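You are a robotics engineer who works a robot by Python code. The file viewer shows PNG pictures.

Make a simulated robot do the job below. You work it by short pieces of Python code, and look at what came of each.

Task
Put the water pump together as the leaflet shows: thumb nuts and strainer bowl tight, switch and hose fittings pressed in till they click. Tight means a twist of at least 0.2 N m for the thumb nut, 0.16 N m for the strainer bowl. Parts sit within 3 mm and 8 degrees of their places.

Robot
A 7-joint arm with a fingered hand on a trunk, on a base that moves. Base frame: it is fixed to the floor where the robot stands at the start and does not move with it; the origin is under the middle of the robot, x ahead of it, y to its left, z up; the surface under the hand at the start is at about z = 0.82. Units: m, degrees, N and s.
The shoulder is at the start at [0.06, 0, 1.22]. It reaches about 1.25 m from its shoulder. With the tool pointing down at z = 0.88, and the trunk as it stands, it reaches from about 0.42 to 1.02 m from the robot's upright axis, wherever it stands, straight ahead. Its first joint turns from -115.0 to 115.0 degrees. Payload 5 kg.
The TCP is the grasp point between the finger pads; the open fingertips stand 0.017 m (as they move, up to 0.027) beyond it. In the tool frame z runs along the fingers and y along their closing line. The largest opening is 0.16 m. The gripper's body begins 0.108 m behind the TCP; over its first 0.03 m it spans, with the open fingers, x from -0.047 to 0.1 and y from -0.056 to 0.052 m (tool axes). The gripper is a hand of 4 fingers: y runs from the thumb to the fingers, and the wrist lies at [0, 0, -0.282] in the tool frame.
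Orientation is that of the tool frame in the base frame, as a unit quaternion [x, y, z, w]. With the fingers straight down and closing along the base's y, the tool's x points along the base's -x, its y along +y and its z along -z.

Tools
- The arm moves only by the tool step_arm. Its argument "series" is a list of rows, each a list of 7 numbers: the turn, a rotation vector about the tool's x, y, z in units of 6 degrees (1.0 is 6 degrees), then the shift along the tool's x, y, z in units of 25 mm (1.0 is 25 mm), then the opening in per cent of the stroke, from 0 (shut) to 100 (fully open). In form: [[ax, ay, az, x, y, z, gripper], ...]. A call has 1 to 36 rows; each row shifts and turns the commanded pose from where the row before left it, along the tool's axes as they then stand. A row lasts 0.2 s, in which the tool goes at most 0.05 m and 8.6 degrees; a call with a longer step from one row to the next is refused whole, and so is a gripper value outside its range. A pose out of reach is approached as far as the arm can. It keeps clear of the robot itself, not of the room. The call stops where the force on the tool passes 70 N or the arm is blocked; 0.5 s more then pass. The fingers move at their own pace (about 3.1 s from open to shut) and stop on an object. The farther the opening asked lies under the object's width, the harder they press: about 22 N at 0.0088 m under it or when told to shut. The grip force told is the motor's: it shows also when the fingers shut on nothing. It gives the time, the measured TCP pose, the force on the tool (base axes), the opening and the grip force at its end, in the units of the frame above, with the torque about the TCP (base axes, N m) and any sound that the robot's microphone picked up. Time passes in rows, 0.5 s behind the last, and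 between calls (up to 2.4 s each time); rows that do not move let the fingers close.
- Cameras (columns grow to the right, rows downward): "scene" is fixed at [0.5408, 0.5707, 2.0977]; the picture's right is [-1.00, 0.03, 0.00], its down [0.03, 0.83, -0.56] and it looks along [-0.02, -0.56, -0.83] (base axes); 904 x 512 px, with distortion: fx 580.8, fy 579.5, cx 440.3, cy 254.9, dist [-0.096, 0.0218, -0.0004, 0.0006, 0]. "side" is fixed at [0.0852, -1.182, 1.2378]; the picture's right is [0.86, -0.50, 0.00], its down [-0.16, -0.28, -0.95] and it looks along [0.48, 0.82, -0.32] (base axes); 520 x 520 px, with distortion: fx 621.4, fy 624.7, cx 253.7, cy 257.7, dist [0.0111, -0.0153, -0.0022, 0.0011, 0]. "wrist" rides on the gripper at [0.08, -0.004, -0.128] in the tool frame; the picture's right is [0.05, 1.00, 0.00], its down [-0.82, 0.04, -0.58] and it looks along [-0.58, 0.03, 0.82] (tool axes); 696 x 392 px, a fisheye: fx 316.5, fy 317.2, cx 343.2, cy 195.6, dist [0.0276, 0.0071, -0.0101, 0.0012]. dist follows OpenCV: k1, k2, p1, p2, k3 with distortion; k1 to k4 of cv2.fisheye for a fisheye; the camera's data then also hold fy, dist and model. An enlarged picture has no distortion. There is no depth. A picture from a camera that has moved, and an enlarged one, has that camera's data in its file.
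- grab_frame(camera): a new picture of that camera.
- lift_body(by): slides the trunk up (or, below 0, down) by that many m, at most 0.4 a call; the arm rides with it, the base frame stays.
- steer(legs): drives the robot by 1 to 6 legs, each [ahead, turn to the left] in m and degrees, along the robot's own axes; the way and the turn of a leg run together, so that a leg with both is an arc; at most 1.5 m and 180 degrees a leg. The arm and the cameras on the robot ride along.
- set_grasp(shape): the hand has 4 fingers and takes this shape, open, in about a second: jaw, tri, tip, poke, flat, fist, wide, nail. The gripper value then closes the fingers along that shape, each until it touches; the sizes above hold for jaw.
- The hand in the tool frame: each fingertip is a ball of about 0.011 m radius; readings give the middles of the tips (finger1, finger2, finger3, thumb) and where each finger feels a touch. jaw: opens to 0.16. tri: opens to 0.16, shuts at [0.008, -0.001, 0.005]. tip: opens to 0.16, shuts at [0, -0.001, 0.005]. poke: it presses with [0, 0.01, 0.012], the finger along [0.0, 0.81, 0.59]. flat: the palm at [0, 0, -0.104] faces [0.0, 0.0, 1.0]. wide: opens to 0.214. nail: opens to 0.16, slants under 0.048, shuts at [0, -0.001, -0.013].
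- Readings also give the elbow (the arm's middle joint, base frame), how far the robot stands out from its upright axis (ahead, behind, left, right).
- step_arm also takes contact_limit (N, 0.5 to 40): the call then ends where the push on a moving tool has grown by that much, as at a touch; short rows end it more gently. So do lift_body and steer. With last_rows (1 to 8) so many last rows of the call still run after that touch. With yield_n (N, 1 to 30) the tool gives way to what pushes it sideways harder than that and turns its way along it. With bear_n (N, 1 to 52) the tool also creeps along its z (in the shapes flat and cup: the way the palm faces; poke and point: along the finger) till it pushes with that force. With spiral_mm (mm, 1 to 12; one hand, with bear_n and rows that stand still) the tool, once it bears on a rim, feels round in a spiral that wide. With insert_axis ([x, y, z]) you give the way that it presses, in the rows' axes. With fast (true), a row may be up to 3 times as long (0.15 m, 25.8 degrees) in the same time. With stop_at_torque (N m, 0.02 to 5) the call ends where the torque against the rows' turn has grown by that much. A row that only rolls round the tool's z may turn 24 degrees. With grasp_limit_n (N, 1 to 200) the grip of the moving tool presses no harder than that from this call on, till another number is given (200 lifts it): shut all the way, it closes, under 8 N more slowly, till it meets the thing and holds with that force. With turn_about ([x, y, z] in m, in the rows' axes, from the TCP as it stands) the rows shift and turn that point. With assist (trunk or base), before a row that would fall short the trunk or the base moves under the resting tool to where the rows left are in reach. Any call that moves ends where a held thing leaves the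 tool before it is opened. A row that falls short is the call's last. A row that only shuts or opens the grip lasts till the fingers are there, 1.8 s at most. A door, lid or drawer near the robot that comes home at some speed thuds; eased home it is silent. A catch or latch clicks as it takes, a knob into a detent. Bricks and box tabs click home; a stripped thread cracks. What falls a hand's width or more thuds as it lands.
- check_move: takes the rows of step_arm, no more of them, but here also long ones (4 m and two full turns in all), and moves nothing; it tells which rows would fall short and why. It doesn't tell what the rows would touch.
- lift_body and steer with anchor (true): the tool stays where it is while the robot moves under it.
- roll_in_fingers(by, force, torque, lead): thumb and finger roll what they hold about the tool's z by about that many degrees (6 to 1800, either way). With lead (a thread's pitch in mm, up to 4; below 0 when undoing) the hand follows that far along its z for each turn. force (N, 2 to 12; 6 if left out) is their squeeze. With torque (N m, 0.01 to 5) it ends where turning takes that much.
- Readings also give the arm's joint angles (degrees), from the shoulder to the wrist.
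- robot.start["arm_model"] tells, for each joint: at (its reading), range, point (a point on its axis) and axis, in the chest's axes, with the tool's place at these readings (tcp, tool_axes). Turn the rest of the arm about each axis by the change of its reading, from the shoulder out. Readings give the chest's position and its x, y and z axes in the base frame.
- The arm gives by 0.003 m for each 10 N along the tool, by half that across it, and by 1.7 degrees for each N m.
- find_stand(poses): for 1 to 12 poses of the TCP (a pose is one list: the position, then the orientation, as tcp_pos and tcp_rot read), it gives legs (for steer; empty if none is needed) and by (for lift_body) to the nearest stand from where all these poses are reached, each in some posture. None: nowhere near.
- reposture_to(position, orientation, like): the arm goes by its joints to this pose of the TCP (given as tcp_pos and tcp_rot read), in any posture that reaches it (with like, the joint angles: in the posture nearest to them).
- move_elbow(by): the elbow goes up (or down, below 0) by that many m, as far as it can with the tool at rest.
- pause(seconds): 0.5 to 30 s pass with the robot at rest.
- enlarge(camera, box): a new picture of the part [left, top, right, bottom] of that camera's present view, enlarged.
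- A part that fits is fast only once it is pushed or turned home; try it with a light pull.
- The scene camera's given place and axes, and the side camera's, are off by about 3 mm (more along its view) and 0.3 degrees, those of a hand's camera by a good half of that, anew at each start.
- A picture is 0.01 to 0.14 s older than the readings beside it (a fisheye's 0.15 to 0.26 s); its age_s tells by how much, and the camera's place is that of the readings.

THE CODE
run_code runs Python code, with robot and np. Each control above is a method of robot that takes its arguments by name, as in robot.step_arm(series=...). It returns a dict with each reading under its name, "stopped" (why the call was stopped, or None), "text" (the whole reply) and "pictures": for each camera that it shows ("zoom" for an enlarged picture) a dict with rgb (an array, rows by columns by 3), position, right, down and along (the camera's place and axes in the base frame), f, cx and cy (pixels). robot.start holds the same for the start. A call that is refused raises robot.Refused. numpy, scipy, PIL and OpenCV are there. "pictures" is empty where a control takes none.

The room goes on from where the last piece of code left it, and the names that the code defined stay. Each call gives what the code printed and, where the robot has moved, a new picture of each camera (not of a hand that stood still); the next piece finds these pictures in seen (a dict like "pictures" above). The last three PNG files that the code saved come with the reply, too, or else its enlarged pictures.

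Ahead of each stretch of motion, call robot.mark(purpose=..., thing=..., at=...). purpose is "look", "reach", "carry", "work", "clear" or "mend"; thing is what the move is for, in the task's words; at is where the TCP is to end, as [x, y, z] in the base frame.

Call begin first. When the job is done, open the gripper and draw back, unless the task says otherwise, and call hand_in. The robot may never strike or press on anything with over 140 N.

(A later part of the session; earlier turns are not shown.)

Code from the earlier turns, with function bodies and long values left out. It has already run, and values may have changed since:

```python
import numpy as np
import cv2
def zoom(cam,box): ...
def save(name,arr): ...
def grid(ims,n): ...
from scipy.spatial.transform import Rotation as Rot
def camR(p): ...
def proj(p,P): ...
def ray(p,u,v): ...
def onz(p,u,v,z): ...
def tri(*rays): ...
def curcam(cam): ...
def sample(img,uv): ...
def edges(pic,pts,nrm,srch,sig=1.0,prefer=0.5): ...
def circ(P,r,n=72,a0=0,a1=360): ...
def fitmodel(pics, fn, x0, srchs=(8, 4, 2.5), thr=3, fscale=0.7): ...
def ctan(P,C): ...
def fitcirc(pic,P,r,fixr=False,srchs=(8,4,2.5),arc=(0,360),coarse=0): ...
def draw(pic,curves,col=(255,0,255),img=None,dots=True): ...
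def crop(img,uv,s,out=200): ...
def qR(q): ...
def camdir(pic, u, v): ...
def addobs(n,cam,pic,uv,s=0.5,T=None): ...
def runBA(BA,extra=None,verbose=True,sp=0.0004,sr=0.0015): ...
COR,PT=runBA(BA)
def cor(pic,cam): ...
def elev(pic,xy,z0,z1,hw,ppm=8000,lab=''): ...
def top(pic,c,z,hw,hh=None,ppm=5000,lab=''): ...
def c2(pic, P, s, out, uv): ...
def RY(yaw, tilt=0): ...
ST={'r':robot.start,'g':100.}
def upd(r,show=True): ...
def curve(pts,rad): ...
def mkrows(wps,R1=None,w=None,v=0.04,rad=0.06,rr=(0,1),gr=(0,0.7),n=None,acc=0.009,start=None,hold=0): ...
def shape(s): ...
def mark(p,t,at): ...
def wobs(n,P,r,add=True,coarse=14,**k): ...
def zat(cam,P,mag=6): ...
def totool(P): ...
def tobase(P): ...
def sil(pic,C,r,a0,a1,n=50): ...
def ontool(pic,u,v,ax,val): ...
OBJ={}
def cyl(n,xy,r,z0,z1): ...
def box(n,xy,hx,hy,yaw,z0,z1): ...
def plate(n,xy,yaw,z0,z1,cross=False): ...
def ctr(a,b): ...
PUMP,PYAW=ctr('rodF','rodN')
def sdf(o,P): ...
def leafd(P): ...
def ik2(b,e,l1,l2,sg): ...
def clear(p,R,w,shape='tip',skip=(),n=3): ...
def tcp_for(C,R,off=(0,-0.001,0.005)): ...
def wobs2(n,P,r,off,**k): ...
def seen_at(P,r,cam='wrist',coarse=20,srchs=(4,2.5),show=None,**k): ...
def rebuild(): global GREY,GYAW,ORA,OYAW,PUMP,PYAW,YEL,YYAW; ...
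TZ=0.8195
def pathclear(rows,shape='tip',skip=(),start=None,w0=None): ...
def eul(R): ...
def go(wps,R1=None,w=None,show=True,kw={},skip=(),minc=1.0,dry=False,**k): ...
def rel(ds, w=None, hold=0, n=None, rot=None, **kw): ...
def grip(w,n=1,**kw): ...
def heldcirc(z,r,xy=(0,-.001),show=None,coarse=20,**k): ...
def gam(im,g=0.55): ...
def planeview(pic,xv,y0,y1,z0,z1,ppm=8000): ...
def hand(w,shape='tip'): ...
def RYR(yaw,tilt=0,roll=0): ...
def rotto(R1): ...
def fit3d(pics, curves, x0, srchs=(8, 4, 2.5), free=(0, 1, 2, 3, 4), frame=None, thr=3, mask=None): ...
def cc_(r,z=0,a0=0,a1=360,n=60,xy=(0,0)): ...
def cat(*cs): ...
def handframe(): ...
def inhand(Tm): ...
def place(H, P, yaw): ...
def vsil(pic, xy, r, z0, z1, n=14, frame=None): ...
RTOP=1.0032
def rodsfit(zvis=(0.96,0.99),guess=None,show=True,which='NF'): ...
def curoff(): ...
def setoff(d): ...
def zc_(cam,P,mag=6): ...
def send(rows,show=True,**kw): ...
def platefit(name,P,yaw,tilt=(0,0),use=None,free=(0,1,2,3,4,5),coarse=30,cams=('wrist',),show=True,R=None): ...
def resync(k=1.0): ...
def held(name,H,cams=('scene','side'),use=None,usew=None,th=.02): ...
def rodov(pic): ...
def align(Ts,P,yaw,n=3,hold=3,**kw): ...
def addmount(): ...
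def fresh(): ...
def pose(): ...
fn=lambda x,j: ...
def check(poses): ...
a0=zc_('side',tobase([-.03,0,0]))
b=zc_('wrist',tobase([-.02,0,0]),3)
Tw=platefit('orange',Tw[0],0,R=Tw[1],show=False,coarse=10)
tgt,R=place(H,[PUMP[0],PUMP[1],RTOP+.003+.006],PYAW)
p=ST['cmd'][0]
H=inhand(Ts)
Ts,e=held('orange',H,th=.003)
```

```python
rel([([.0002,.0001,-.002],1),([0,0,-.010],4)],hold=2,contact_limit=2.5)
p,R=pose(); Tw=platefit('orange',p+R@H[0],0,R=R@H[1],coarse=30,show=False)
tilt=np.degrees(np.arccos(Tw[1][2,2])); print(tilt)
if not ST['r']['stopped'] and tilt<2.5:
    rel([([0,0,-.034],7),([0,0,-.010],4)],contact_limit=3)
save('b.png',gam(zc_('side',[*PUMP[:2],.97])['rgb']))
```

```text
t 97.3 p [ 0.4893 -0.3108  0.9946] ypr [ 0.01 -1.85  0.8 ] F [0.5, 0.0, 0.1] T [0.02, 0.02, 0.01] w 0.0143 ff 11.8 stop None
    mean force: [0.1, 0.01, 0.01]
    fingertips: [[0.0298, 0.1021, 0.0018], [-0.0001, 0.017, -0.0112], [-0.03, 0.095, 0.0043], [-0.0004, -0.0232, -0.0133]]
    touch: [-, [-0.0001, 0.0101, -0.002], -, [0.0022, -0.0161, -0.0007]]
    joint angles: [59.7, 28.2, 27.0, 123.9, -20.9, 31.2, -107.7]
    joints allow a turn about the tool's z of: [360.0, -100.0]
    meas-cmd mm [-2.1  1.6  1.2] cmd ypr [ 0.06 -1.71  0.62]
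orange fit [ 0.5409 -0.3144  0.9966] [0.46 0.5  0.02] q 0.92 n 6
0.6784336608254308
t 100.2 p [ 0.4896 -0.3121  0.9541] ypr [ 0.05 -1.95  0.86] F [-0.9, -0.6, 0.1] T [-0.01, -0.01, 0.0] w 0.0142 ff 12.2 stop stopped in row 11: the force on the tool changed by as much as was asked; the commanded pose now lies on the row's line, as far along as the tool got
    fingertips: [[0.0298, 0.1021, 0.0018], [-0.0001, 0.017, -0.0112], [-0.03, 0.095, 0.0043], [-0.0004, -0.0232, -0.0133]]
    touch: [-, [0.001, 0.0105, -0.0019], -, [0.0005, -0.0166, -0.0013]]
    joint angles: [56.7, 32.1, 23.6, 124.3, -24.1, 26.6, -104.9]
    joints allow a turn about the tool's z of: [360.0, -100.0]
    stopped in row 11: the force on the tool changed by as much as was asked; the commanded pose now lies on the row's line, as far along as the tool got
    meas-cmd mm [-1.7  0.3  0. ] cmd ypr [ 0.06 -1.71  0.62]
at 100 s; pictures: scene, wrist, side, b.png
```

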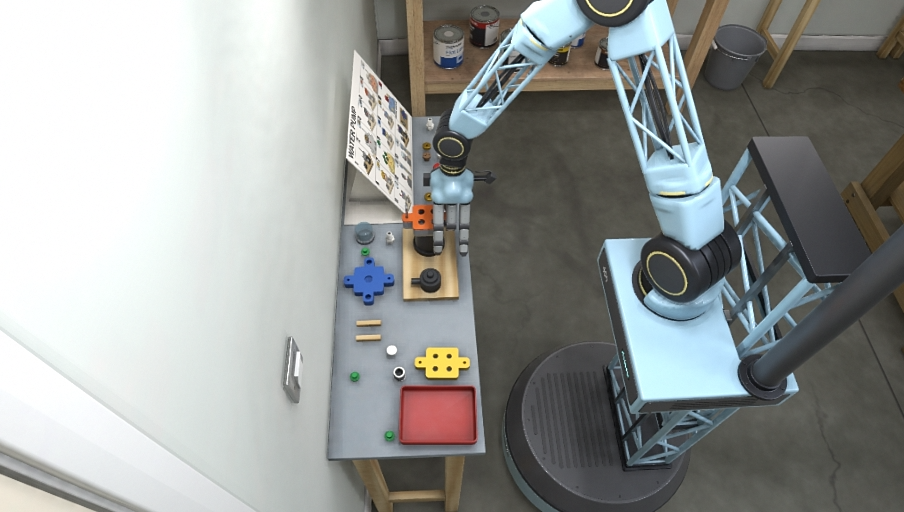

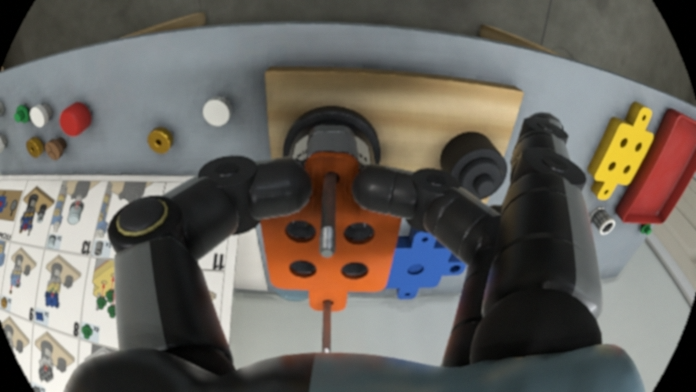

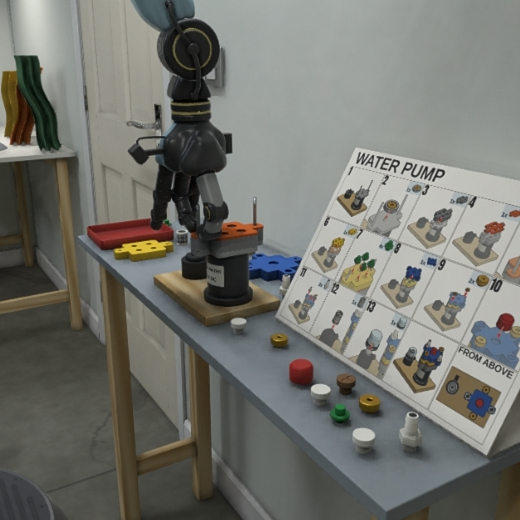

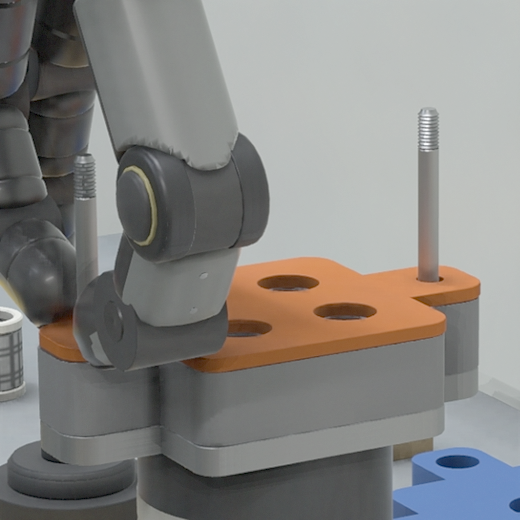

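```python
plate('orange',PUMP,PYAW,.9514,.9545)
_hand=hand
def hand(w,shape='tip'):
    tuck=shape.endswith('+'); H=_hand(w,shape.rstrip('+'))
    if tuck:
        ex=[]
        for pts in ([(.095,.004),(.096,-.024),(.076,-.063),(.035,-.115)],[(.110,-.003),(.102,-.029),(.08,-.065),(.035,-.115)]):
            pts=np.array(pts)
            for x in(-.03,.03):
                for a,b,r in zip(pts[:-1],pts[1:],(.0115,.0125,.013)):
                    for t in np.linspace(0,1,5): q=a+(b-a)*t; ex.append([x,q[0],q[1],r])
        H=np.vstack([H,ex])
    return H
def scan(n,z,w,sh,yaws,tilts=(0,),off=(0,-.002,0),roll=.8,P=None,skip=()):
    P=PT[n] if P is None else P
    for tilt in tilts:
        for yaw in yaws:
            R=RYR(yaw,tilt,roll); print(n,yaw,tilt,clear(tcp_for([P[0],P[1],z],R,off),R,w,sh,skip=[n]+list(skip),n=3))
# refresh places of the remaining small parts from the scene camera
for n,r in(('pC',.012),('pD',.012),('pA',.012),('pB',.012),('g1',.006),('g2',.006),('g3',.006),('g4',.006)):
    cam='side' if n=='pC' else 'scene'
    C,rr,q=seen_at(PT[n],r,cam,coarse=6); print(n,np.round((C-PT[n])*1000,1),rr,q)
for n in('pC','pB','pA','pD'): scan(n,.835,.036,'nail+',range(-60,121,15))
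```

```text
pC [0.7 1.1 0. ] 0.01219 0.94
pD [0.  0.1 0. ] 0.01192 1.0
pA [-0.9 -4.6  0. ] 0.01277 0.47
pB [0.3 0.  0. ] 0.01175 0.31
g1 [0.  0.1 0. ] 0.00597 0.86
g2 [ 0.3 -1.   0. ] 0.00666 0.58
g3 [-0.1  0.2  0. ] 0.00569 1.0
g4 [ 0.9 -2.8  0. ] 0.00829 0.25
pC -60 0 [(-15.4, 'motor'), (-14.6, 'base'), (-8.7, 'flange')]
pC -45 0 [(-34.8, 'motor'), (-14.8, 'flange'), (-14.6, 'base')]
pC -30 0 [(-40.2, 'motor'), (-14.8, 'flange'), (-14.6, 'base')]
pC -15 0 [(-30.2, 'motor'), (-14.6, 'base'), (-6.0, 'flange')]
pC 0 0 [(-45.0, 'motor'), (-14.6, 'base'), (-12.6, 'flange')]
pC 15 0 [(-25.1, 'motor'), (-14.8, 'flange'), (-14.6, 'base')]
pC 30 0 [(-14.6, 'base'), (-13.3, 'flange'), (-12.0, 'grey')]
pC 45 0 [(-2.3, 'orange'), (-2.0, 'grey'), (-1.1, 'flange')]
pC 60 0 [(2.7, 'orange'), (3.6, 'grey'), (11.8, 'flange')]
pC 75 0 [(1.1, 'orange'), (4.1, 'grey'), (19.3, 'leaflet')]
pC 90 0 [(0.9, 'orange'), (3.9, 'grey'), (18.6, 'leaflet')]
pC 105 0 [(2.1, 'orange'), (4.5, 'grey'), (15.1, 'flange')]
pC 120 0 [(-2.0, 'orange'), (-1.0, 'grey'), (7.5, 'base')]
pB -60 0 [(-12.0, 'leaflet'), (0.6, 'brown'), (17.6, 'red')]
pB -45 0 [(-11.5, 'leaflet'), (6.0, 'brown'), (6.5, 'red')]
pB -30 0 [(-3.1, 'leaflet'), (-1.5, 'red'), (4.4, 'g4')]
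pB -15 0 [(-4.5, 'red'), (-0.8, 'g4'), (17.4, 'leaflet')]
pB 0 0 [(-4.2, 'red'), (-1.5, 'g4'), (16.6, 'nut1')]
pB 15 0 [(0.5, 'red'), (1.1, 'g4'), (10.8, 'nut2')]
pB 30 0 [(6.5, 'nut2'), (7.8, 'g4'), (9.9, 'red')]
pB 45 0 [(5.2, 'nut2'), (12.1, 'brown'), (15.0, 'g4')]
pB 60 0 [(5.3, 'brown'), (6.4, 'nut2'), (21.1, 'g4')]
pB 75 0 [(-0.8, 'brown'), (10.5, 'nut2'), (27.2, 'g4')]
pB 90 0 [(-3.0, 'brown'), (20.1, 'nut2'), (26.6, 'leaflet')]
pB 105 0 [(-3.2, 'brown'), (23.7, 'red'), (26.4, 'g4')]
pB 120 0 [(-1.5, 'brown'), (14.8, 'red'), (20.2, 'g4')]
pA -60 0 [(-11.5, 'leaflet'), (-4.2, 'nut2'), (10.6, 'brown')]
pA -45 0 [(-11.1, 'brown'), (-7.8, 'leaflet'), (9.3, 'nut2')]
pA -30 0 [(-16.3, 'pB'), (-4.1, 'nut2'), (5.4, 'brown')]
pA -15 0 [(-11.1, 'brown'), (-4.2, 'pB'), (4.0, 'nut2')]
pA 0 0 [(-8.6, 'pB'), (5.4, 'brown'), (6.1, 'red')]
pA 15 0 [(-11.9, 'pB'), (13.8, 'red'), (13.9, 'g4')]
pA 30 0 [(4.6, 'fitA'), (14.5, 'pB'), (24.8, 'g4')]
pA 45 0 [(-8.9, 'fitA'), (31.8, 'g4'), (40.2, 'pB')]
pA 60 0 [(-19.0, 'fitA'), (38.8, 'g4'), (44.3, 'leaflet')]
pA 75 0 [(-13.6, 'fitA'), (40.6, 'leaflet'), (45.5, 'nut2')]
pA 90 0 [(-0.1, 'fitA'), (32.7, 'nut2'), (39.1, 'g4')]
pA 105 0 [(11.5, 'fitA'), (21.4, 'nut2'), (32.2, 'g4')]
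pA 120 0 [(13.9, 'nut2'), (19.3, 'fitA'), (25.0, 'g4')]
pD -60 0 [(-0.2, 'g2'), (5.9, 'wall'), (28.2, 'yellow')]
pD -45 0 [(-8.1, 'g2'), (19.5, 'wall'), (31.2, 'screen')]
pD -30 0 [(-7.1, 'g2'), (19.5, 'screen'), (30.0, 'tray')]
pD -15 0 [(3.6, 'tray'), (6.2, 'screen'), (9.0, 'trayfloor')]
pD 0 0 [(-13.4, 'tray'), (-3.0, 'screen'), (-0.8, 'trayfloor')]
pD 15 0 [(-10.5, 'tray'), (-5.1, 'screen'), (5.6, 'trayfloor')]
pD 30 0 [(-12.0, 'tray'), (-7.4, 'yellow'), (-3.2, 'screen')]
pD 45 0 [(-15.1, 'yellow'), (-10.5, 'tray'), (3.5, 'screen')]
pD 60 0 [(-15.1, 'yellow'), (-2.3, 'tray'), (9.0, 'bar1')]
pD 75 0 [(-15.1, 'yellow'), (13.7, 'bar1'), (23.5, 'tray')]
pD 90 0 [(-15.1, 'yellow'), (23.2, 'bar1'), (37.3, 'screen')]
pD 105 0 [(-15.1, 'yellow'), (31.4, 'bar1'), (36.3, 'g2')]
pD 120 0 [(6.2, 'yellow'), (33.0, 'g2'), (36.8, 'screen')]
at 100 s; pictures: 554_zoom.png, 555_zoom.png, 556_zoom.png
```

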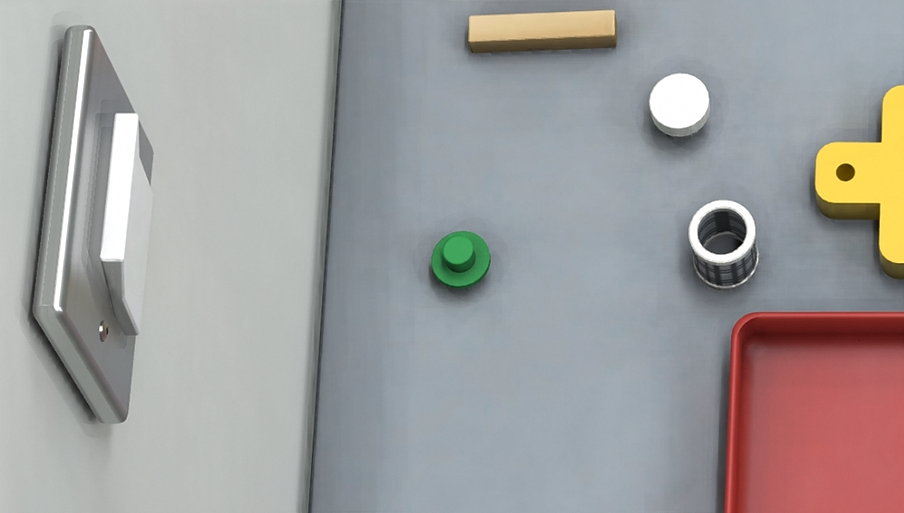

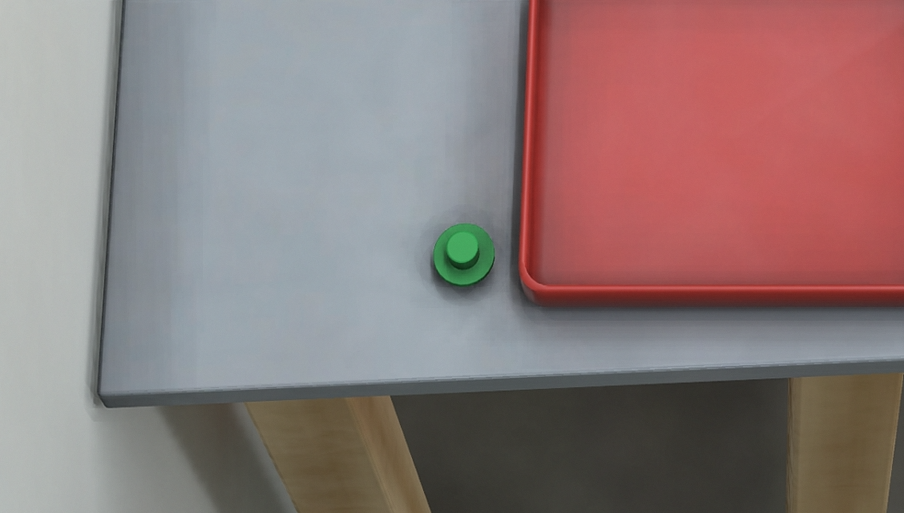

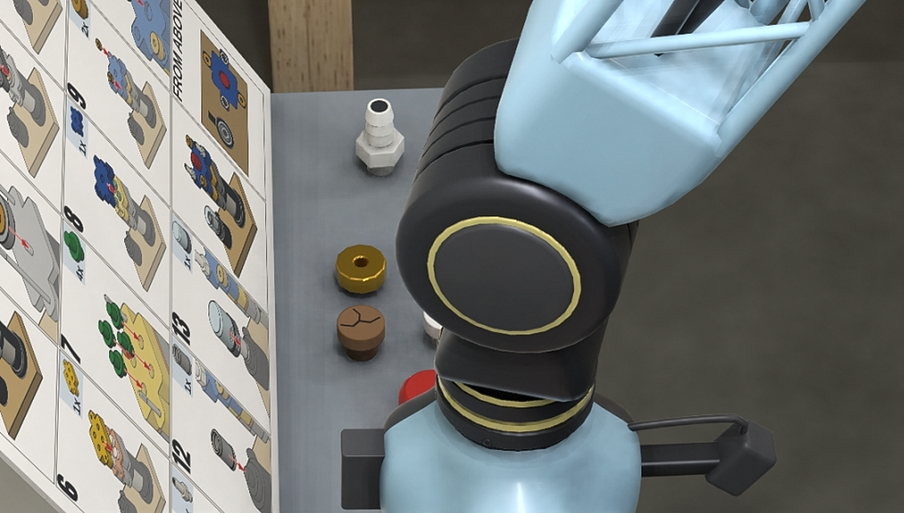

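```python
PT['pC']=PT['pC']+[.0007,.0011,0]; OBJ['pC']=[]; cyl('pC',PT['pC'],.012,TZ,.8392)
scan('pC',.835,.036,'nail+',(55,62,70),tilts=(6,10))
p=ST['cmd'][0]
mark('clear','orange diaphragm',p+[-.03,0,.03])
grip(.036)
Rp=RYR(62,8,.8); tg=tcp_for([*PT['pC'][:2],.835],Rp,(0,-.002,0))
mark('reach','white piston',tg)
go([p+[-.035,0,.003],p+[-.05,-.09,-.005],tg+[-.004,-.012,.06],tg+[0,0,.014]],Rp,rad=[.02,.04,.02],rr=(.25,.8),v=.025,acc=.007,hold=3,skip=['orange','grey','flange','rodN'],dry=True)
rows,_=mkrows([p+[-.035,0,.003],p+[-.05,-.09,-.005],tg+[-.004,-.012,.06],tg+[0,0,.014]],Rp,None,start=ST['cmd'],rad=[.02,.04,.02],rr=(.25,.8),v=.025,acc=.007)
q,R=ST['cmd']
for r in rows:
    q=q+R@np.array(r[3:6])*.025; R=R@Rot.from_rotvec(np.radians(np.array(r[:3])*6)).as_matrix(); print(q,clear(q,R,.036,'nail'))
```

```text
pC 55 6 [(12.2, 'orange'), (12.8, 'base'), (13.1, 'grey')]
pC 62 6 [(13.8, 'orange'), (16.0, 'grey'), (16.4, 'base')]
pC 70 6 [(12.7, 'orange'), (15.0, 'grey'), (20.4, 'leaflet')]
pC 55 10 [(13.4, 'base'), (14.7, 'nut1'), (21.0, 'orange')]
pC 62 10 [(17.2, 'base'), (19.4, 'nut1'), (22.1, 'orange')]
pC 70 10 [(20.9, 'leaflet'), (21.3, 'orange'), (21.9, 'base')]
t 101.9 p [ 0.4897 -0.3121  0.954 ] ypr [ 0.04 -1.91  0.89] F [-0.1, 0.0, -0.8] T [0.03, -0.03, 0.01] w 0.0359 ff 0.0 stop None
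    mean force: [-0.14, -0.17, 0.41]
    fingertips: [[0.0296, 0.1241, -0.0141], [-0.0001, 0.028, -0.0115], [-0.0301, 0.1241, -0.0144], [0.0005, -0.032, -0.0144]]
    joint angles: [56.7, 32.2, 23.6, 124.3, -24.1, 26.7, -105.0]
    joints allow a turn about the tool's z of: [360.0, -100.0]
    meas-cmd mm [-1.6  0.3 -0.1] cmd ypr [ 0.06 -1.71  0.62]
rows 21 target [ 0.505  -0.4135  0.849 ] clear [(17.0, 'pC', 17), (25.6, 'base', 17), (27.8, 'leaflet', 17), (31.4, 'nut1', 17)]
every row is in reach
fingertips at the last pose, as now bent (base frame): [[0.38, -0.383, 0.859], [0.479, -0.401, 0.86], [0.408, -0.33, 0.867], [0.531, -0.429, 0.862]]
[ 0.489  -0.3124  0.9543] [(6.6, 'orange'), (8.8, 'grey'), (11.3, 'rodN')]
[ 0.4822 -0.3124  0.9549] [(7.0, 'orange'), (9.3, 'grey'), (12.3, 'rodN')]
[ 0.4707 -0.3129  0.9558] [(9.1, 'orange'), (11.3, 'grey'), (17.7, 'rodN')]
[ 0.4573 -0.3209  0.9561] [(16.4, 'orange'), (18.2, 'grey'), (26.1, 'rodN')]
[ 0.4524 -0.3363  0.955 ] [(18.0, 'orange'), (19.6, 'grey'), (24.4, 'rodN')]
[ 0.4497 -0.3524  0.9535] [(22.1, 'orange'), (23.4, 'grey'), (29.1, 'rodN')]
[ 0.4471 -0.3686  0.952 ] [(29.6, 'orange'), (30.6, 'grey'), (33.0, 'rodN')]
[ 0.4472 -0.3845  0.9483] [(33.1, 'rodN'), (37.7, 'orange'), (38.8, 'grey')]
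[ 0.4517 -0.3986  0.9415] [(35.7, 'rodN'), (42.4, 'orange'), (43.1, 'grey')]
[ 0.4606 -0.4084  0.932 ] [(39.1, 'rodN'), (45.4, 'orange'), (46.4, 'grey')]
[ 0.4718 -0.4142  0.9215] [(42.4, 'rodN'), (44.9, 'orange'), (46.5, 'grey')]
[ 0.4835 -0.4187  0.9109] [(40.6, 'orange'), (42.3, 'grey'), (46.4, 'rodN')]
[ 0.4943 -0.4224  0.8993] [(40.2, 'orange'), (41.3, 'grey'), (48.9, 'flange')]
[ 0.5011 -0.4223  0.8845] [(36.7, 'orange'), (36.9, 'grey'), (41.1, 'flange')]
[ 0.5032 -0.4187  0.869 ] [(32.3, 'flange'), (32.8, 'grey'), (34.1, 'orange')]
[ 0.5042 -0.4158  0.8579] [(23.8, 'pC'), (28.8, 'flange'), (29.6, 'orange')]
[ 0.5048 -0.4141  0.8512] [(17.9, 'pC'), (26.4, 'orange'), (27.0, 'grey')]
[ 0.505  -0.4135  0.849 ] [(16.0, 'pC'), (25.2, 'orange'), (26.0, 'grey')]
at 102 s; pictures: scene, wrist, side
```

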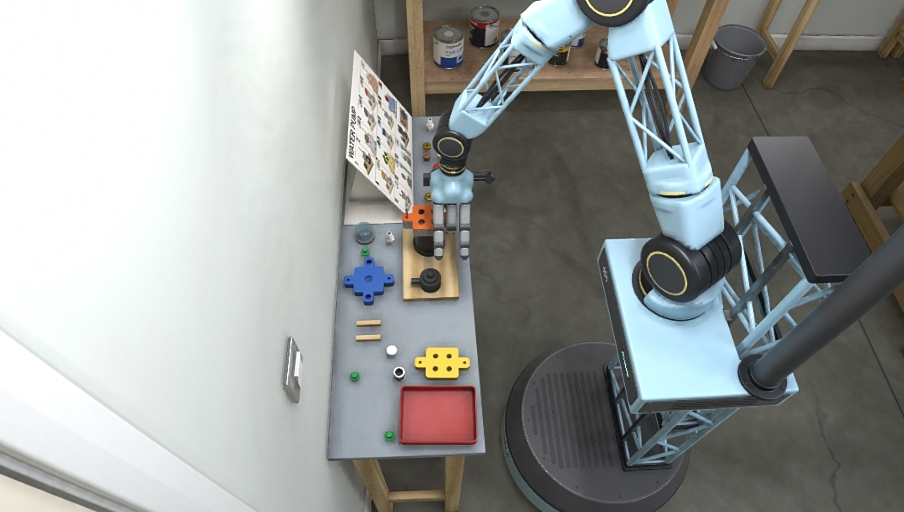

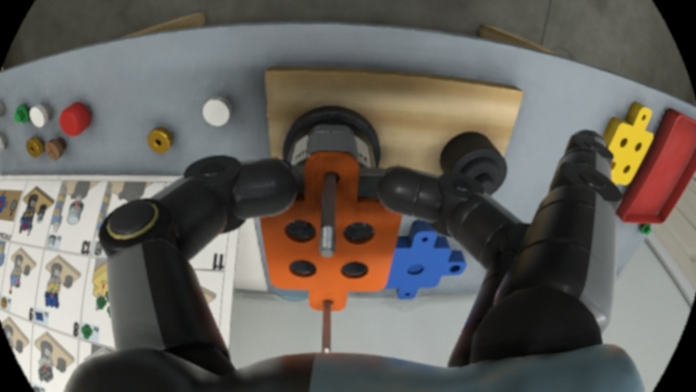

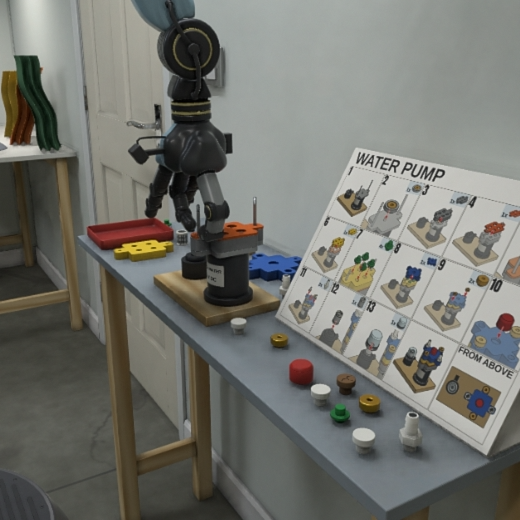

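```python
c,yw,ims=(None,None,None)
Tw=platefit('orange',[*PUMP[:2],.9545],PYAW,use=(2,3,4,5),free=(0,1,2,5),show=False); Tsd=platefit('orange',[*PUMP[:2],.9545],PYAW,cams=('scene','side'),use=(3,4,5),free=(0,1,2,5),show=False)
print((Tsd[0]-PUMP)*1000)
t=[gam(zc_('wrist',Tw[0]+Tw[1]@[a,b,0])['rgb']) for a,b in((0,-.016),(0,.016))]; save('b.png',np.hstack(t))
Rp=RYR(62,5,.8); tg=tcp_for([*PT['pC'][:2],.835],Rp,(0,-.002,0)); p=ST['cmd'][0]
go([p+[-.035,0,.003],p+[-.05,-.09,-.005],tg+[-.004,-.012,.06],tg+[0,0,.013]],Rp,rad=[.02,.04,.02],rr=(.25,.8),v=.025,acc=.007,hold=3)
t=[]; s=seen_at(PT['pC'],.012,show=t,coarse=40); print(s,totool(s[0])); save('a.png',t[0])
```

```text
orange fit [ 0.5409 -0.3158  0.9565] [0.   0.   0.07] q 1.0 n 4
  skip scene (-0.016, 0.016) 0.39
  skip side (-0.016, 0.016) 0.25
orange fit [ 0.5423 -0.3155  0.955 ] [0.   0.   0.14] q 1.0 n 4
[  0.7985   0.4649 -48.1603]
rows 21 target [ 0.505  -0.4135  0.848 ] clear [(6.2, 'orange', 0), (8.5, 'grey', 0), (11.3, 'rodN', 0), (16.2, 'pC', 17)]
t 106.3 p [ 0.5023 -0.4146  0.8479] ypr [61.8  -5.12  0.62] F [-0.2, 0.6, -0.9] T [0.0, -0.01, 0.02] w 0.0359 ff 0.1 stop None
    mean force: [-0.03, -0.07, -0.07]
    fingertips: [[0.03, 0.1253, -0.0159], [-0.0001, 0.028, -0.0115], [-0.0293, 0.1249, -0.0151], [0.0005, -0.032, -0.0144]]
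    joint angles: [74.3, 54.1, 37.6, 109.8, -47.6, 35.0, -158.7]
    joints allow a turn about the tool's z of: [360.0, -30.0]
    meas-cmd mm [-2.7 -1.  -0.1] cmd ypr [61.93 -5.    0.8 ]
(array([ 0.5068, -0.4152,  0.8391]), 0.01201, 0.88) [-0.0008 -0.0044  0.0089]
at 106 s; pictures: scene, wrist, side, b.png, a.png
```

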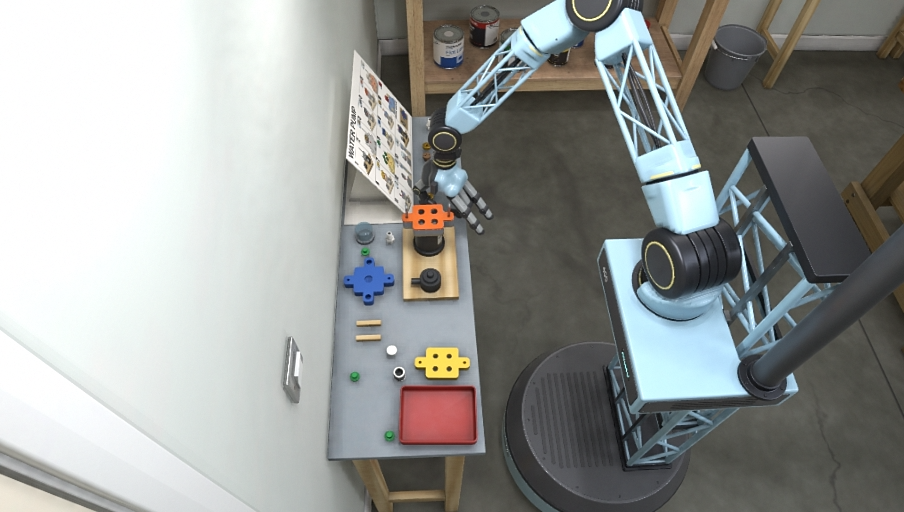

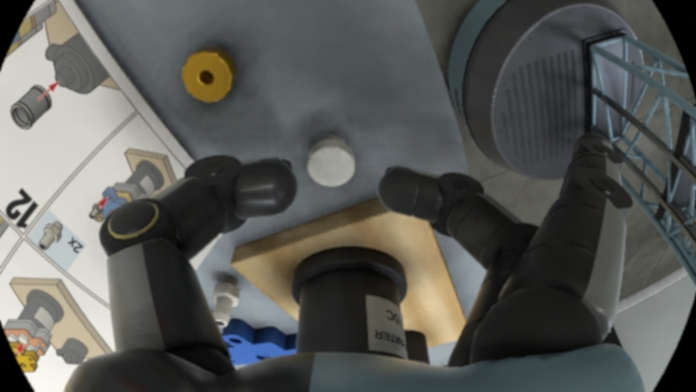

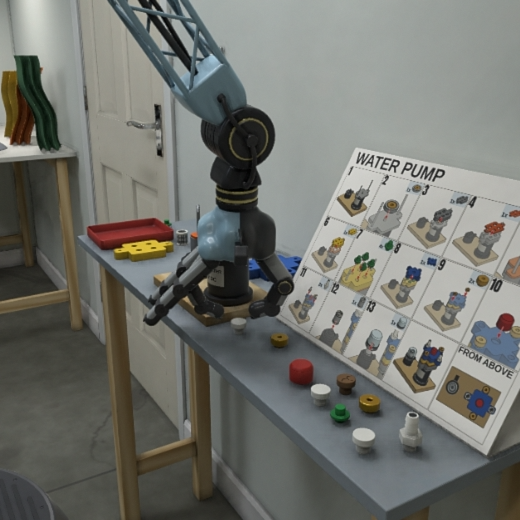

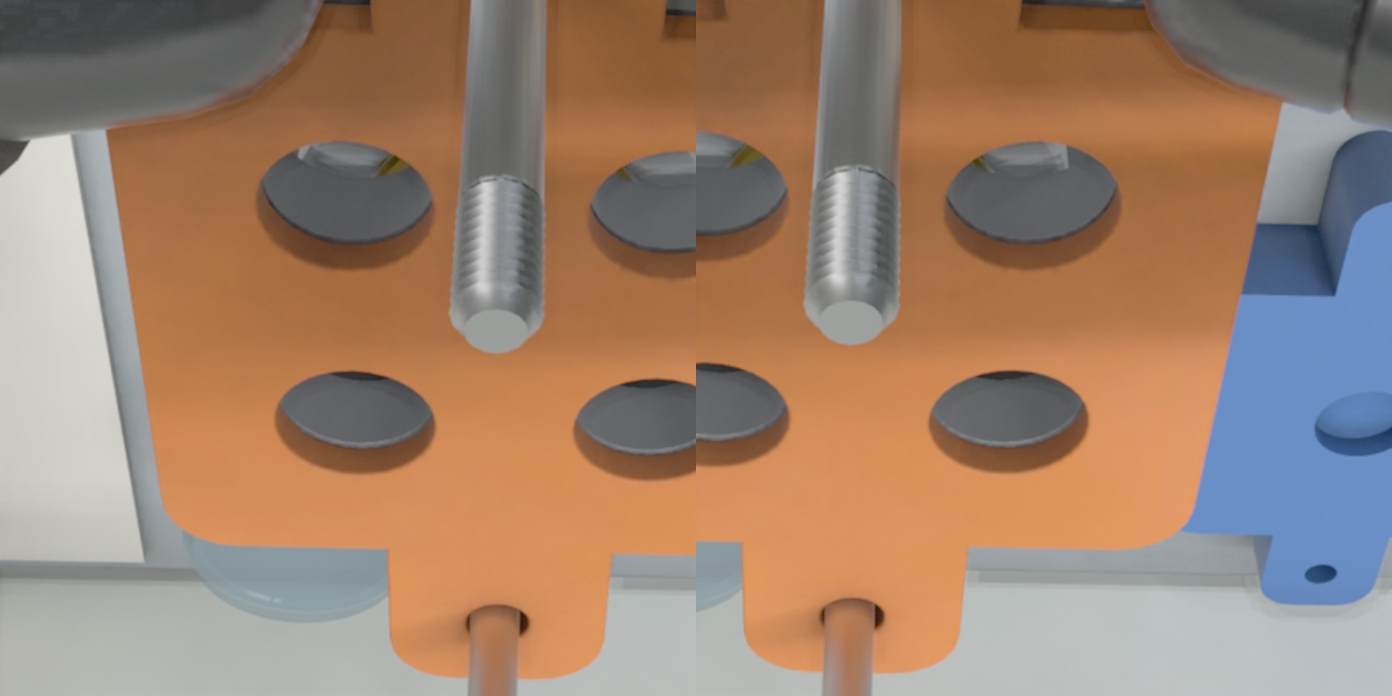

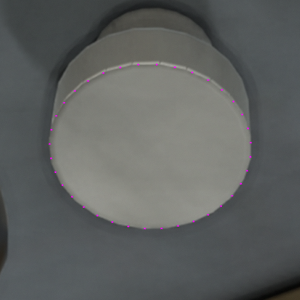

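```python
def approach(C,off,n=4,hold=0,lim=2.5):
    p,R=pose(); d=np.array(C)-(p+R@np.array(off)); print('approach mm',np.round(d*1000,1))
    k=dict(contact_limit=lim) if lim else {}
    return rel([(np.r_[d[:2],d[2]*.4],2),([0,0,d[2]*.6],n-1)],hold=hold,**k)
def pinchlift(f=8,ncl=4,lift=(.002,.006,.008,.008),hold=3,g=0.,side=(0,0)):
    R=ST['cmd'][1]; L=sum(lift); up=lambda z: [0,0,0]+[float(v) for v in R.T@np.array([side[0]*max(z,0)/L,side[1]*max(z,0)/L,z])/.025]+[g]
    return send([up(-.00003)]*ncl+[up(z) for z in lift]+[up(0)]*hold,grasp_limit_n=f)
resync(.5)
r=approach(s[0],(0,-.002,-.0048))
if not r['stopped']:
    mark('carry','white piston',[PUMP[0]+.016,PUMP[1]+.016,.96])
    pinchlift(8,ncl=6)
    a0=zc_('side',tobase([0,0,0])); b=zc_('wrist',tobase([0,0,0]),5)
    save('a.png',np.hstack([gam(crop(a0['rgb'],proj(a0,tobase([0,0,0]))[0],400,696)),gam(b['rgb'])]))
```

```text
approach mm [  2.9   0.7 -13.6]
t 107.7 p [ 0.5067 -0.4126  0.8338] ypr [61.84 -5.18  0.71] F [0.0, -0.1, 0.2] T [-0.03, -0.02, -0.01] w 0.0359 ff 0.0 stop None
    fingertips: [[0.03, 0.1253, -0.0159], [-0.0001, 0.028, -0.0115], [-0.0293, 0.1249, -0.0151], [0.0005, -0.032, -0.0144]]
    joint angles: [73.2, 55.4, 36.5, 109.2, -48.4, 34.1, -157.9]
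    joints allow a turn about the tool's z of: [360.0, -30.0]
    meas-cmd mm [ 0.2  0.7 -0.6] cmd ypr [61.93 -5.    0.8 ]
t 111.5 p [ 0.5076 -0.4122  0.8588] ypr [61.8  -5.17  0.64] F [0.9, -0.6, -0.2] T [0.0, 0.0, 0.0] w 0.0139 ff 7.9 stop None
    mean force: [0.19, 0.17, 0.4]
    fingertips: [[0.0301, 0.0946, 0.0047], [0.0002, 0.0155, -0.0121], [-0.0301, 0.0948, 0.0047], [-0.0002, -0.0226, -0.0125]]
    touch: [-, [0.0025, 0.0089, -0.0039], -, [0.0003, -0.0133, -0.0018]]
    joint angles: [74.4, 53.3, 38.4, 109.8, -46.7, 35.9, -159.0]
    joints allow a turn about the tool's z of: [360.0, -30.0]
    meas-cmd mm [1.1 1.2 0.6] cmd ypr [61.93 -5.    0.8 ]
at 112 s; pictures: scene, wrist, side, a.png
```

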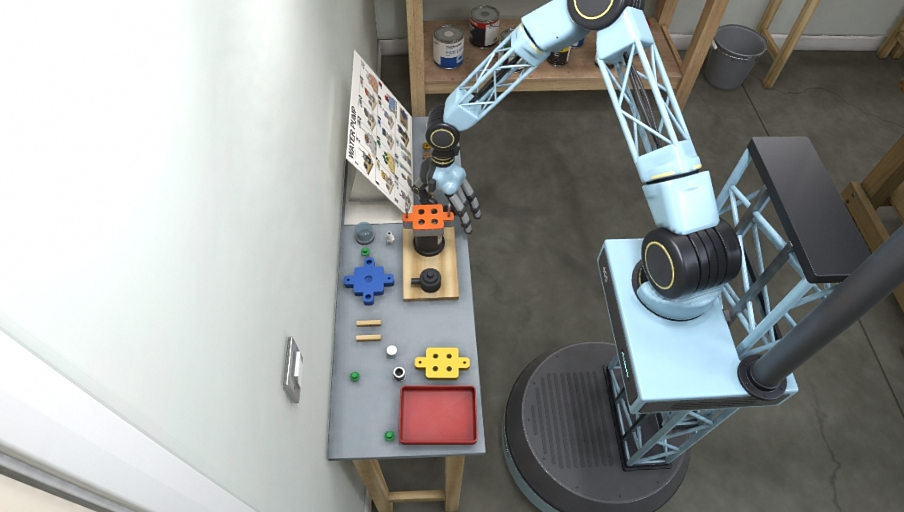

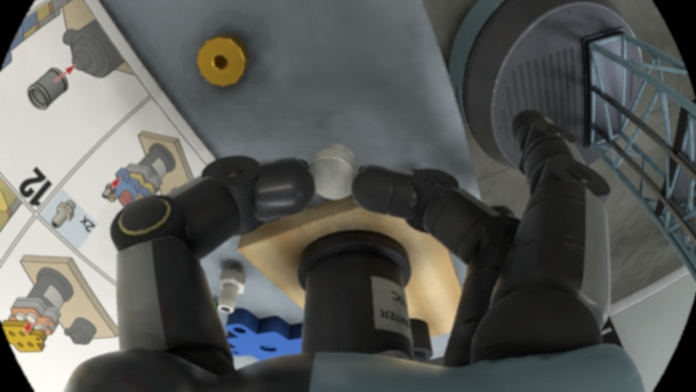

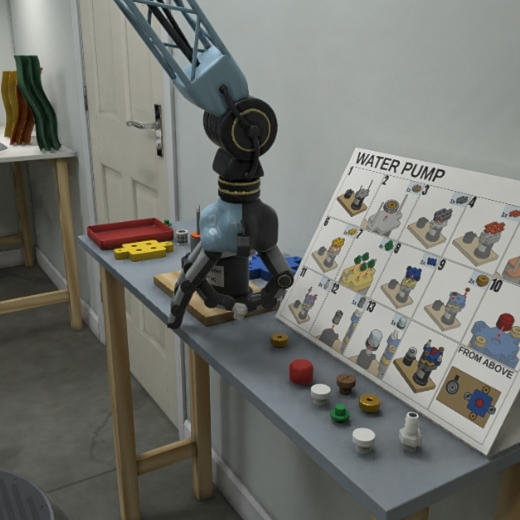

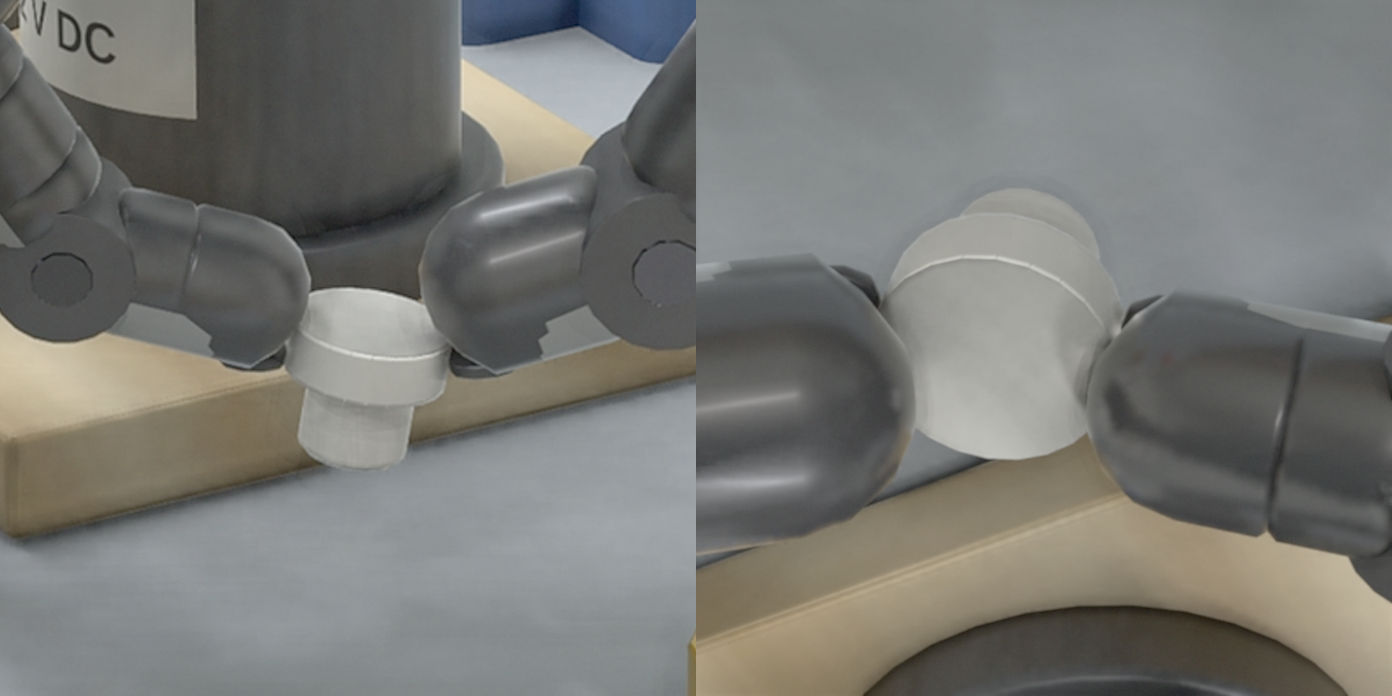

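```python
REV={'piston':[(.012,-.008,0),(.008,-.020,-.008)],
     'green':[(.006,-.009,0),(.0115,-.012,-.009),(.006,-.019,-.012)],
     'red':[(.016,-.022,-.005),(.013,-.005,0),(.010,-.026,-.022)],
     'screen':[(.013,-.003,0),(.0124,-.0265,-.003),(.013,-.0295,-.0265)],
     'nut':[(.0123,-.0103,0),(.008,-.0143,-.0103)]}
def handballs():
    ft=np.array(ST['r']['fingertips']); w=ft[1][1]-ft[3][1]-.024; sh=ST['r']['shape']
    Hh=_hand(max(w,0),sh if sh in('tip','nail','jaw') else 'tip'); Hh=Hh[~((np.abs(Hh[:,0])>.02)&(Hh[:,2]>-.11)&(Hh[:,1]>.036))]
    cy=(ft[1][1]+ft[3][1])/2+.0015; Hh=Hh.copy(); Hh[Hh[:,2]>-.07,1]+=cy
    ex=[]
    for f in(ft[0],ft[2]):
        for t in np.linspace(0,1,12): ex.append(np.r_[f+(np.array([f[0],.045,-.115])-f)*t+[0,.012*np.sin(np.pi*t),0],.0135])
    Hh=np.vstack([Hh,ex]); Hh=Hh[Hh[:,2]>-.11]
    return tobase(Hh[:,:3]),Hh[:,3]+.0008
def visible(pic,P,balls=None,cyls=(),T=None):
    o=pic['position']; d=o-P; L=np.linalg.norm(d,axis=1); d=d/L[:,None]; ok=np.ones(len(P),bool)
    if balls is not None:
        C,r=balls; v=C[None]-P[:,None]; t=np.clip((v*d[:,None]).sum(2),0,L[:,None]-.02); ok&=~((np.linalg.norm(v-t[...,None]*d[:,None],axis=2)<r).any(1))
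    if cyls:
        q=(P-T[0])@T[1]; e=d@T[1]; s=np.arange(.0006,.06,.0004); Q=q[:,None]+s[None,:,None]*e[:,None]; rr=np.hypot(Q[...,0],Q[...,1])
        for r,z0,z1 in cyls: ok&=~((rr<r-.00015)&(Q[...,2]>z0+.0001)&(Q[...,2]<z1-.0001)).any(1)
    return ok
def revcurves(pic,cyls,T,balls,extra=()):
    cs=[]
    for i,(r,z0,z1) in enumerate(cyls):
        n=max(16,int(r*4000))
        cs.append(vsil(pic,(0,0),r,z0+.0007,z1-.0007,n=max(3,int((z1-z0)*800)),frame=T))
        if i==0 or r>cyls[i-1][0]: cs.append(cc_(r,z1,n=n))
        if i==len(cyls)-1 or r>cyls[i+1][0]: cs.append(cc_(r,z0,n=n))
    P,Tn=cat(*cs,*extra); ok=visible(pic,P@T[1].T+T[0],balls,cyls,T); return P[ok],Tn[ok]
def revfit(name,T,cams=('wrist','side'),srchs=((14,8),(5,3),(2.5,2)),free=(0,1,2,3,4),useballs=True,show='a.png',extra=(),mag=6,pics=None):
    cyls=REV[name]; mid=T[0]+T[1][:,2]*cyls[-1][1]/2; pics=pics or [zc_(c,mid,mag) for c in cams]; balls=handballs() if useballs else None
    x=np.r_[T[0],Rot.from_matrix(T[1]).as_euler('xyz')]
    for s in srchs:
        cur=[revcurves(p,cyls,T,balls,extra) for p in pics]; use=[i for i,c in enumerate(cur) if len(c[0])>8]
        T,x,q,ims=fit3d([pics[i] for i in use],[cur[i] for i in use],x,srchs=s,free=free,thr=1.2)
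    ax=T[1][:,2]; print(name,'top',T[0],'lean xy deg',np.round(np.degrees(ax[:2]),2),'q',round(q,2),'views',len(use),'in tool',np.round(totool(T[0])*1000,1))
    if show: save(show,np.hstack([gam(crop(im,proj(pics[i],mid)[0],max(.05,-cyls[-1][1]*1.8)*pics[i]['f']/np.linalg.norm(mid-pics[i]['position']),500),.7) for im,i in zip(ims,use)]))
    return T
def lean(ax): ax=np.array(ax,float); ax/=np.linalg.norm(ax); v=np.cross([0,0,1],ax); return Rot.from_rotvec(v/max(np.linalg.norm(v),1e-9)*np.arccos(ax[2])).as_matrix()
p,R=pose()
Tp=revfit('piston',(tobase([0.0005,-.003,-.0035]),lean(R@[0,-.12,-1])))
```

```text
piston top [ 0.5103 -0.4153  0.8635] lean xy deg [ 7.98 -5.  ] q 0.82 views 2 in tool [ 1.1 -3.9 -4.9]
at 112 s; pictures: a.png
```

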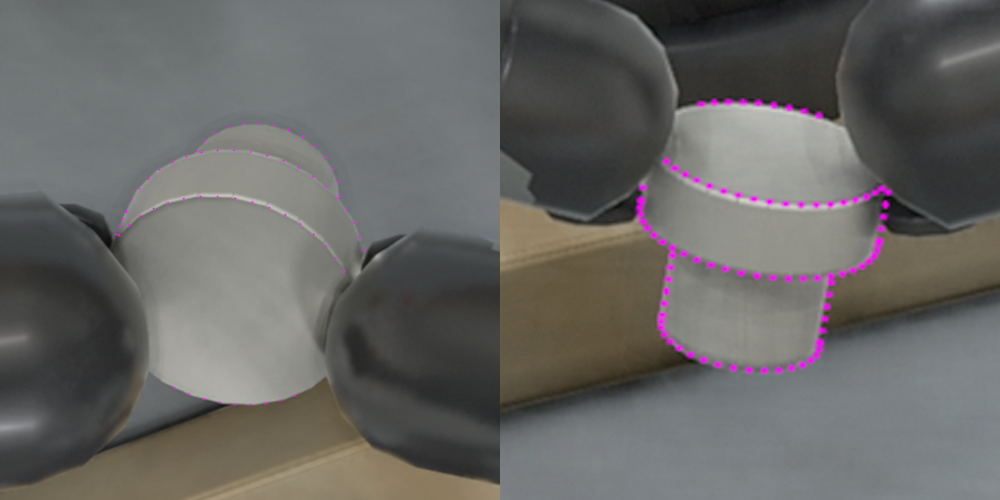

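```python
def placerev(H,P,yaw):
    # keep hand yaw as asked, turn so the part's axis is vertical
    R=RY(yaw); ax=R@H[1][:,2]; R=lean(ax).T@R; return np.array(P,float)-R@H[0],R
def hole(i,j,z): return np.r_[PUMP[:2]+Rot.from_euler('z',PYAW,degrees=True).apply([i*.016,j*.016,0])[:2],z]
Tw=revfit('piston',Tp,cams=('wrist',),free=(0,1,2),srchs=((4,2.5),(2,)),show=None); H=inhand(Tw)
OBJ['pC']=[]; OT=.9548
for yaw in(0,10,20,30):
    tgt,R=placerev(H,hole(1,1,OT+.006),yaw); print(yaw,eul(R),clear(tgt,R,.016,'nail+'))
tgt,R=placerev(H,hole(1,1,OT+.020+.004),10); p=ST['cmd'][0]
rows=go([p+[-.012,-.02,.09],np.r_[p[:2]+[0,-.01],1.045],tgt+[0,0,.06],tgt],R,rad=[.05,.04,.03],rr=(.3,.8),v=.025,acc=.007,hold=3,dry=True)
```

```text
piston top [ 0.5105 -0.4152  0.8633] lean xy deg [ 7.98 -5.  ] q 0.98 views 1 in tool [ 1.  -3.9 -4.6]
0 [ 0.35 -4.47 -8.83] [(0.3, 'orange'), (3.4, 'grey'), (18.7, 'cam')]
10 [10.35 -4.47 -8.83] [(0.3, 'orange'), (3.4, 'grey'), (16.6, 'rodF')]
20 [20.35 -4.47 -8.83] [(0.3, 'orange'), (3.4, 'grey'), (10.3, 'rodF')]
30 [30.35 -4.47 -8.83] [(0.3, 'orange'), (3.4, 'grey'), (3.9, 'rodF')]
rows 22 target [ 0.5582 -0.2966  0.9737] clear [(11.4, 'rodF', 17), (19.1, 'orange', 18), (22.2, 'grey', 18), (22.6, 'flange', 0)]
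every row is in reach
fingertips at the last pose, as now bent (base frame): [[0.514, -0.209, 0.951], [0.554, -0.278, 0.983], [0.573, -0.198, 0.957], [0.561, -0.316, 0.99]]
at 112 s; pictures: scene, wrist, side, 586_zoom.png
```

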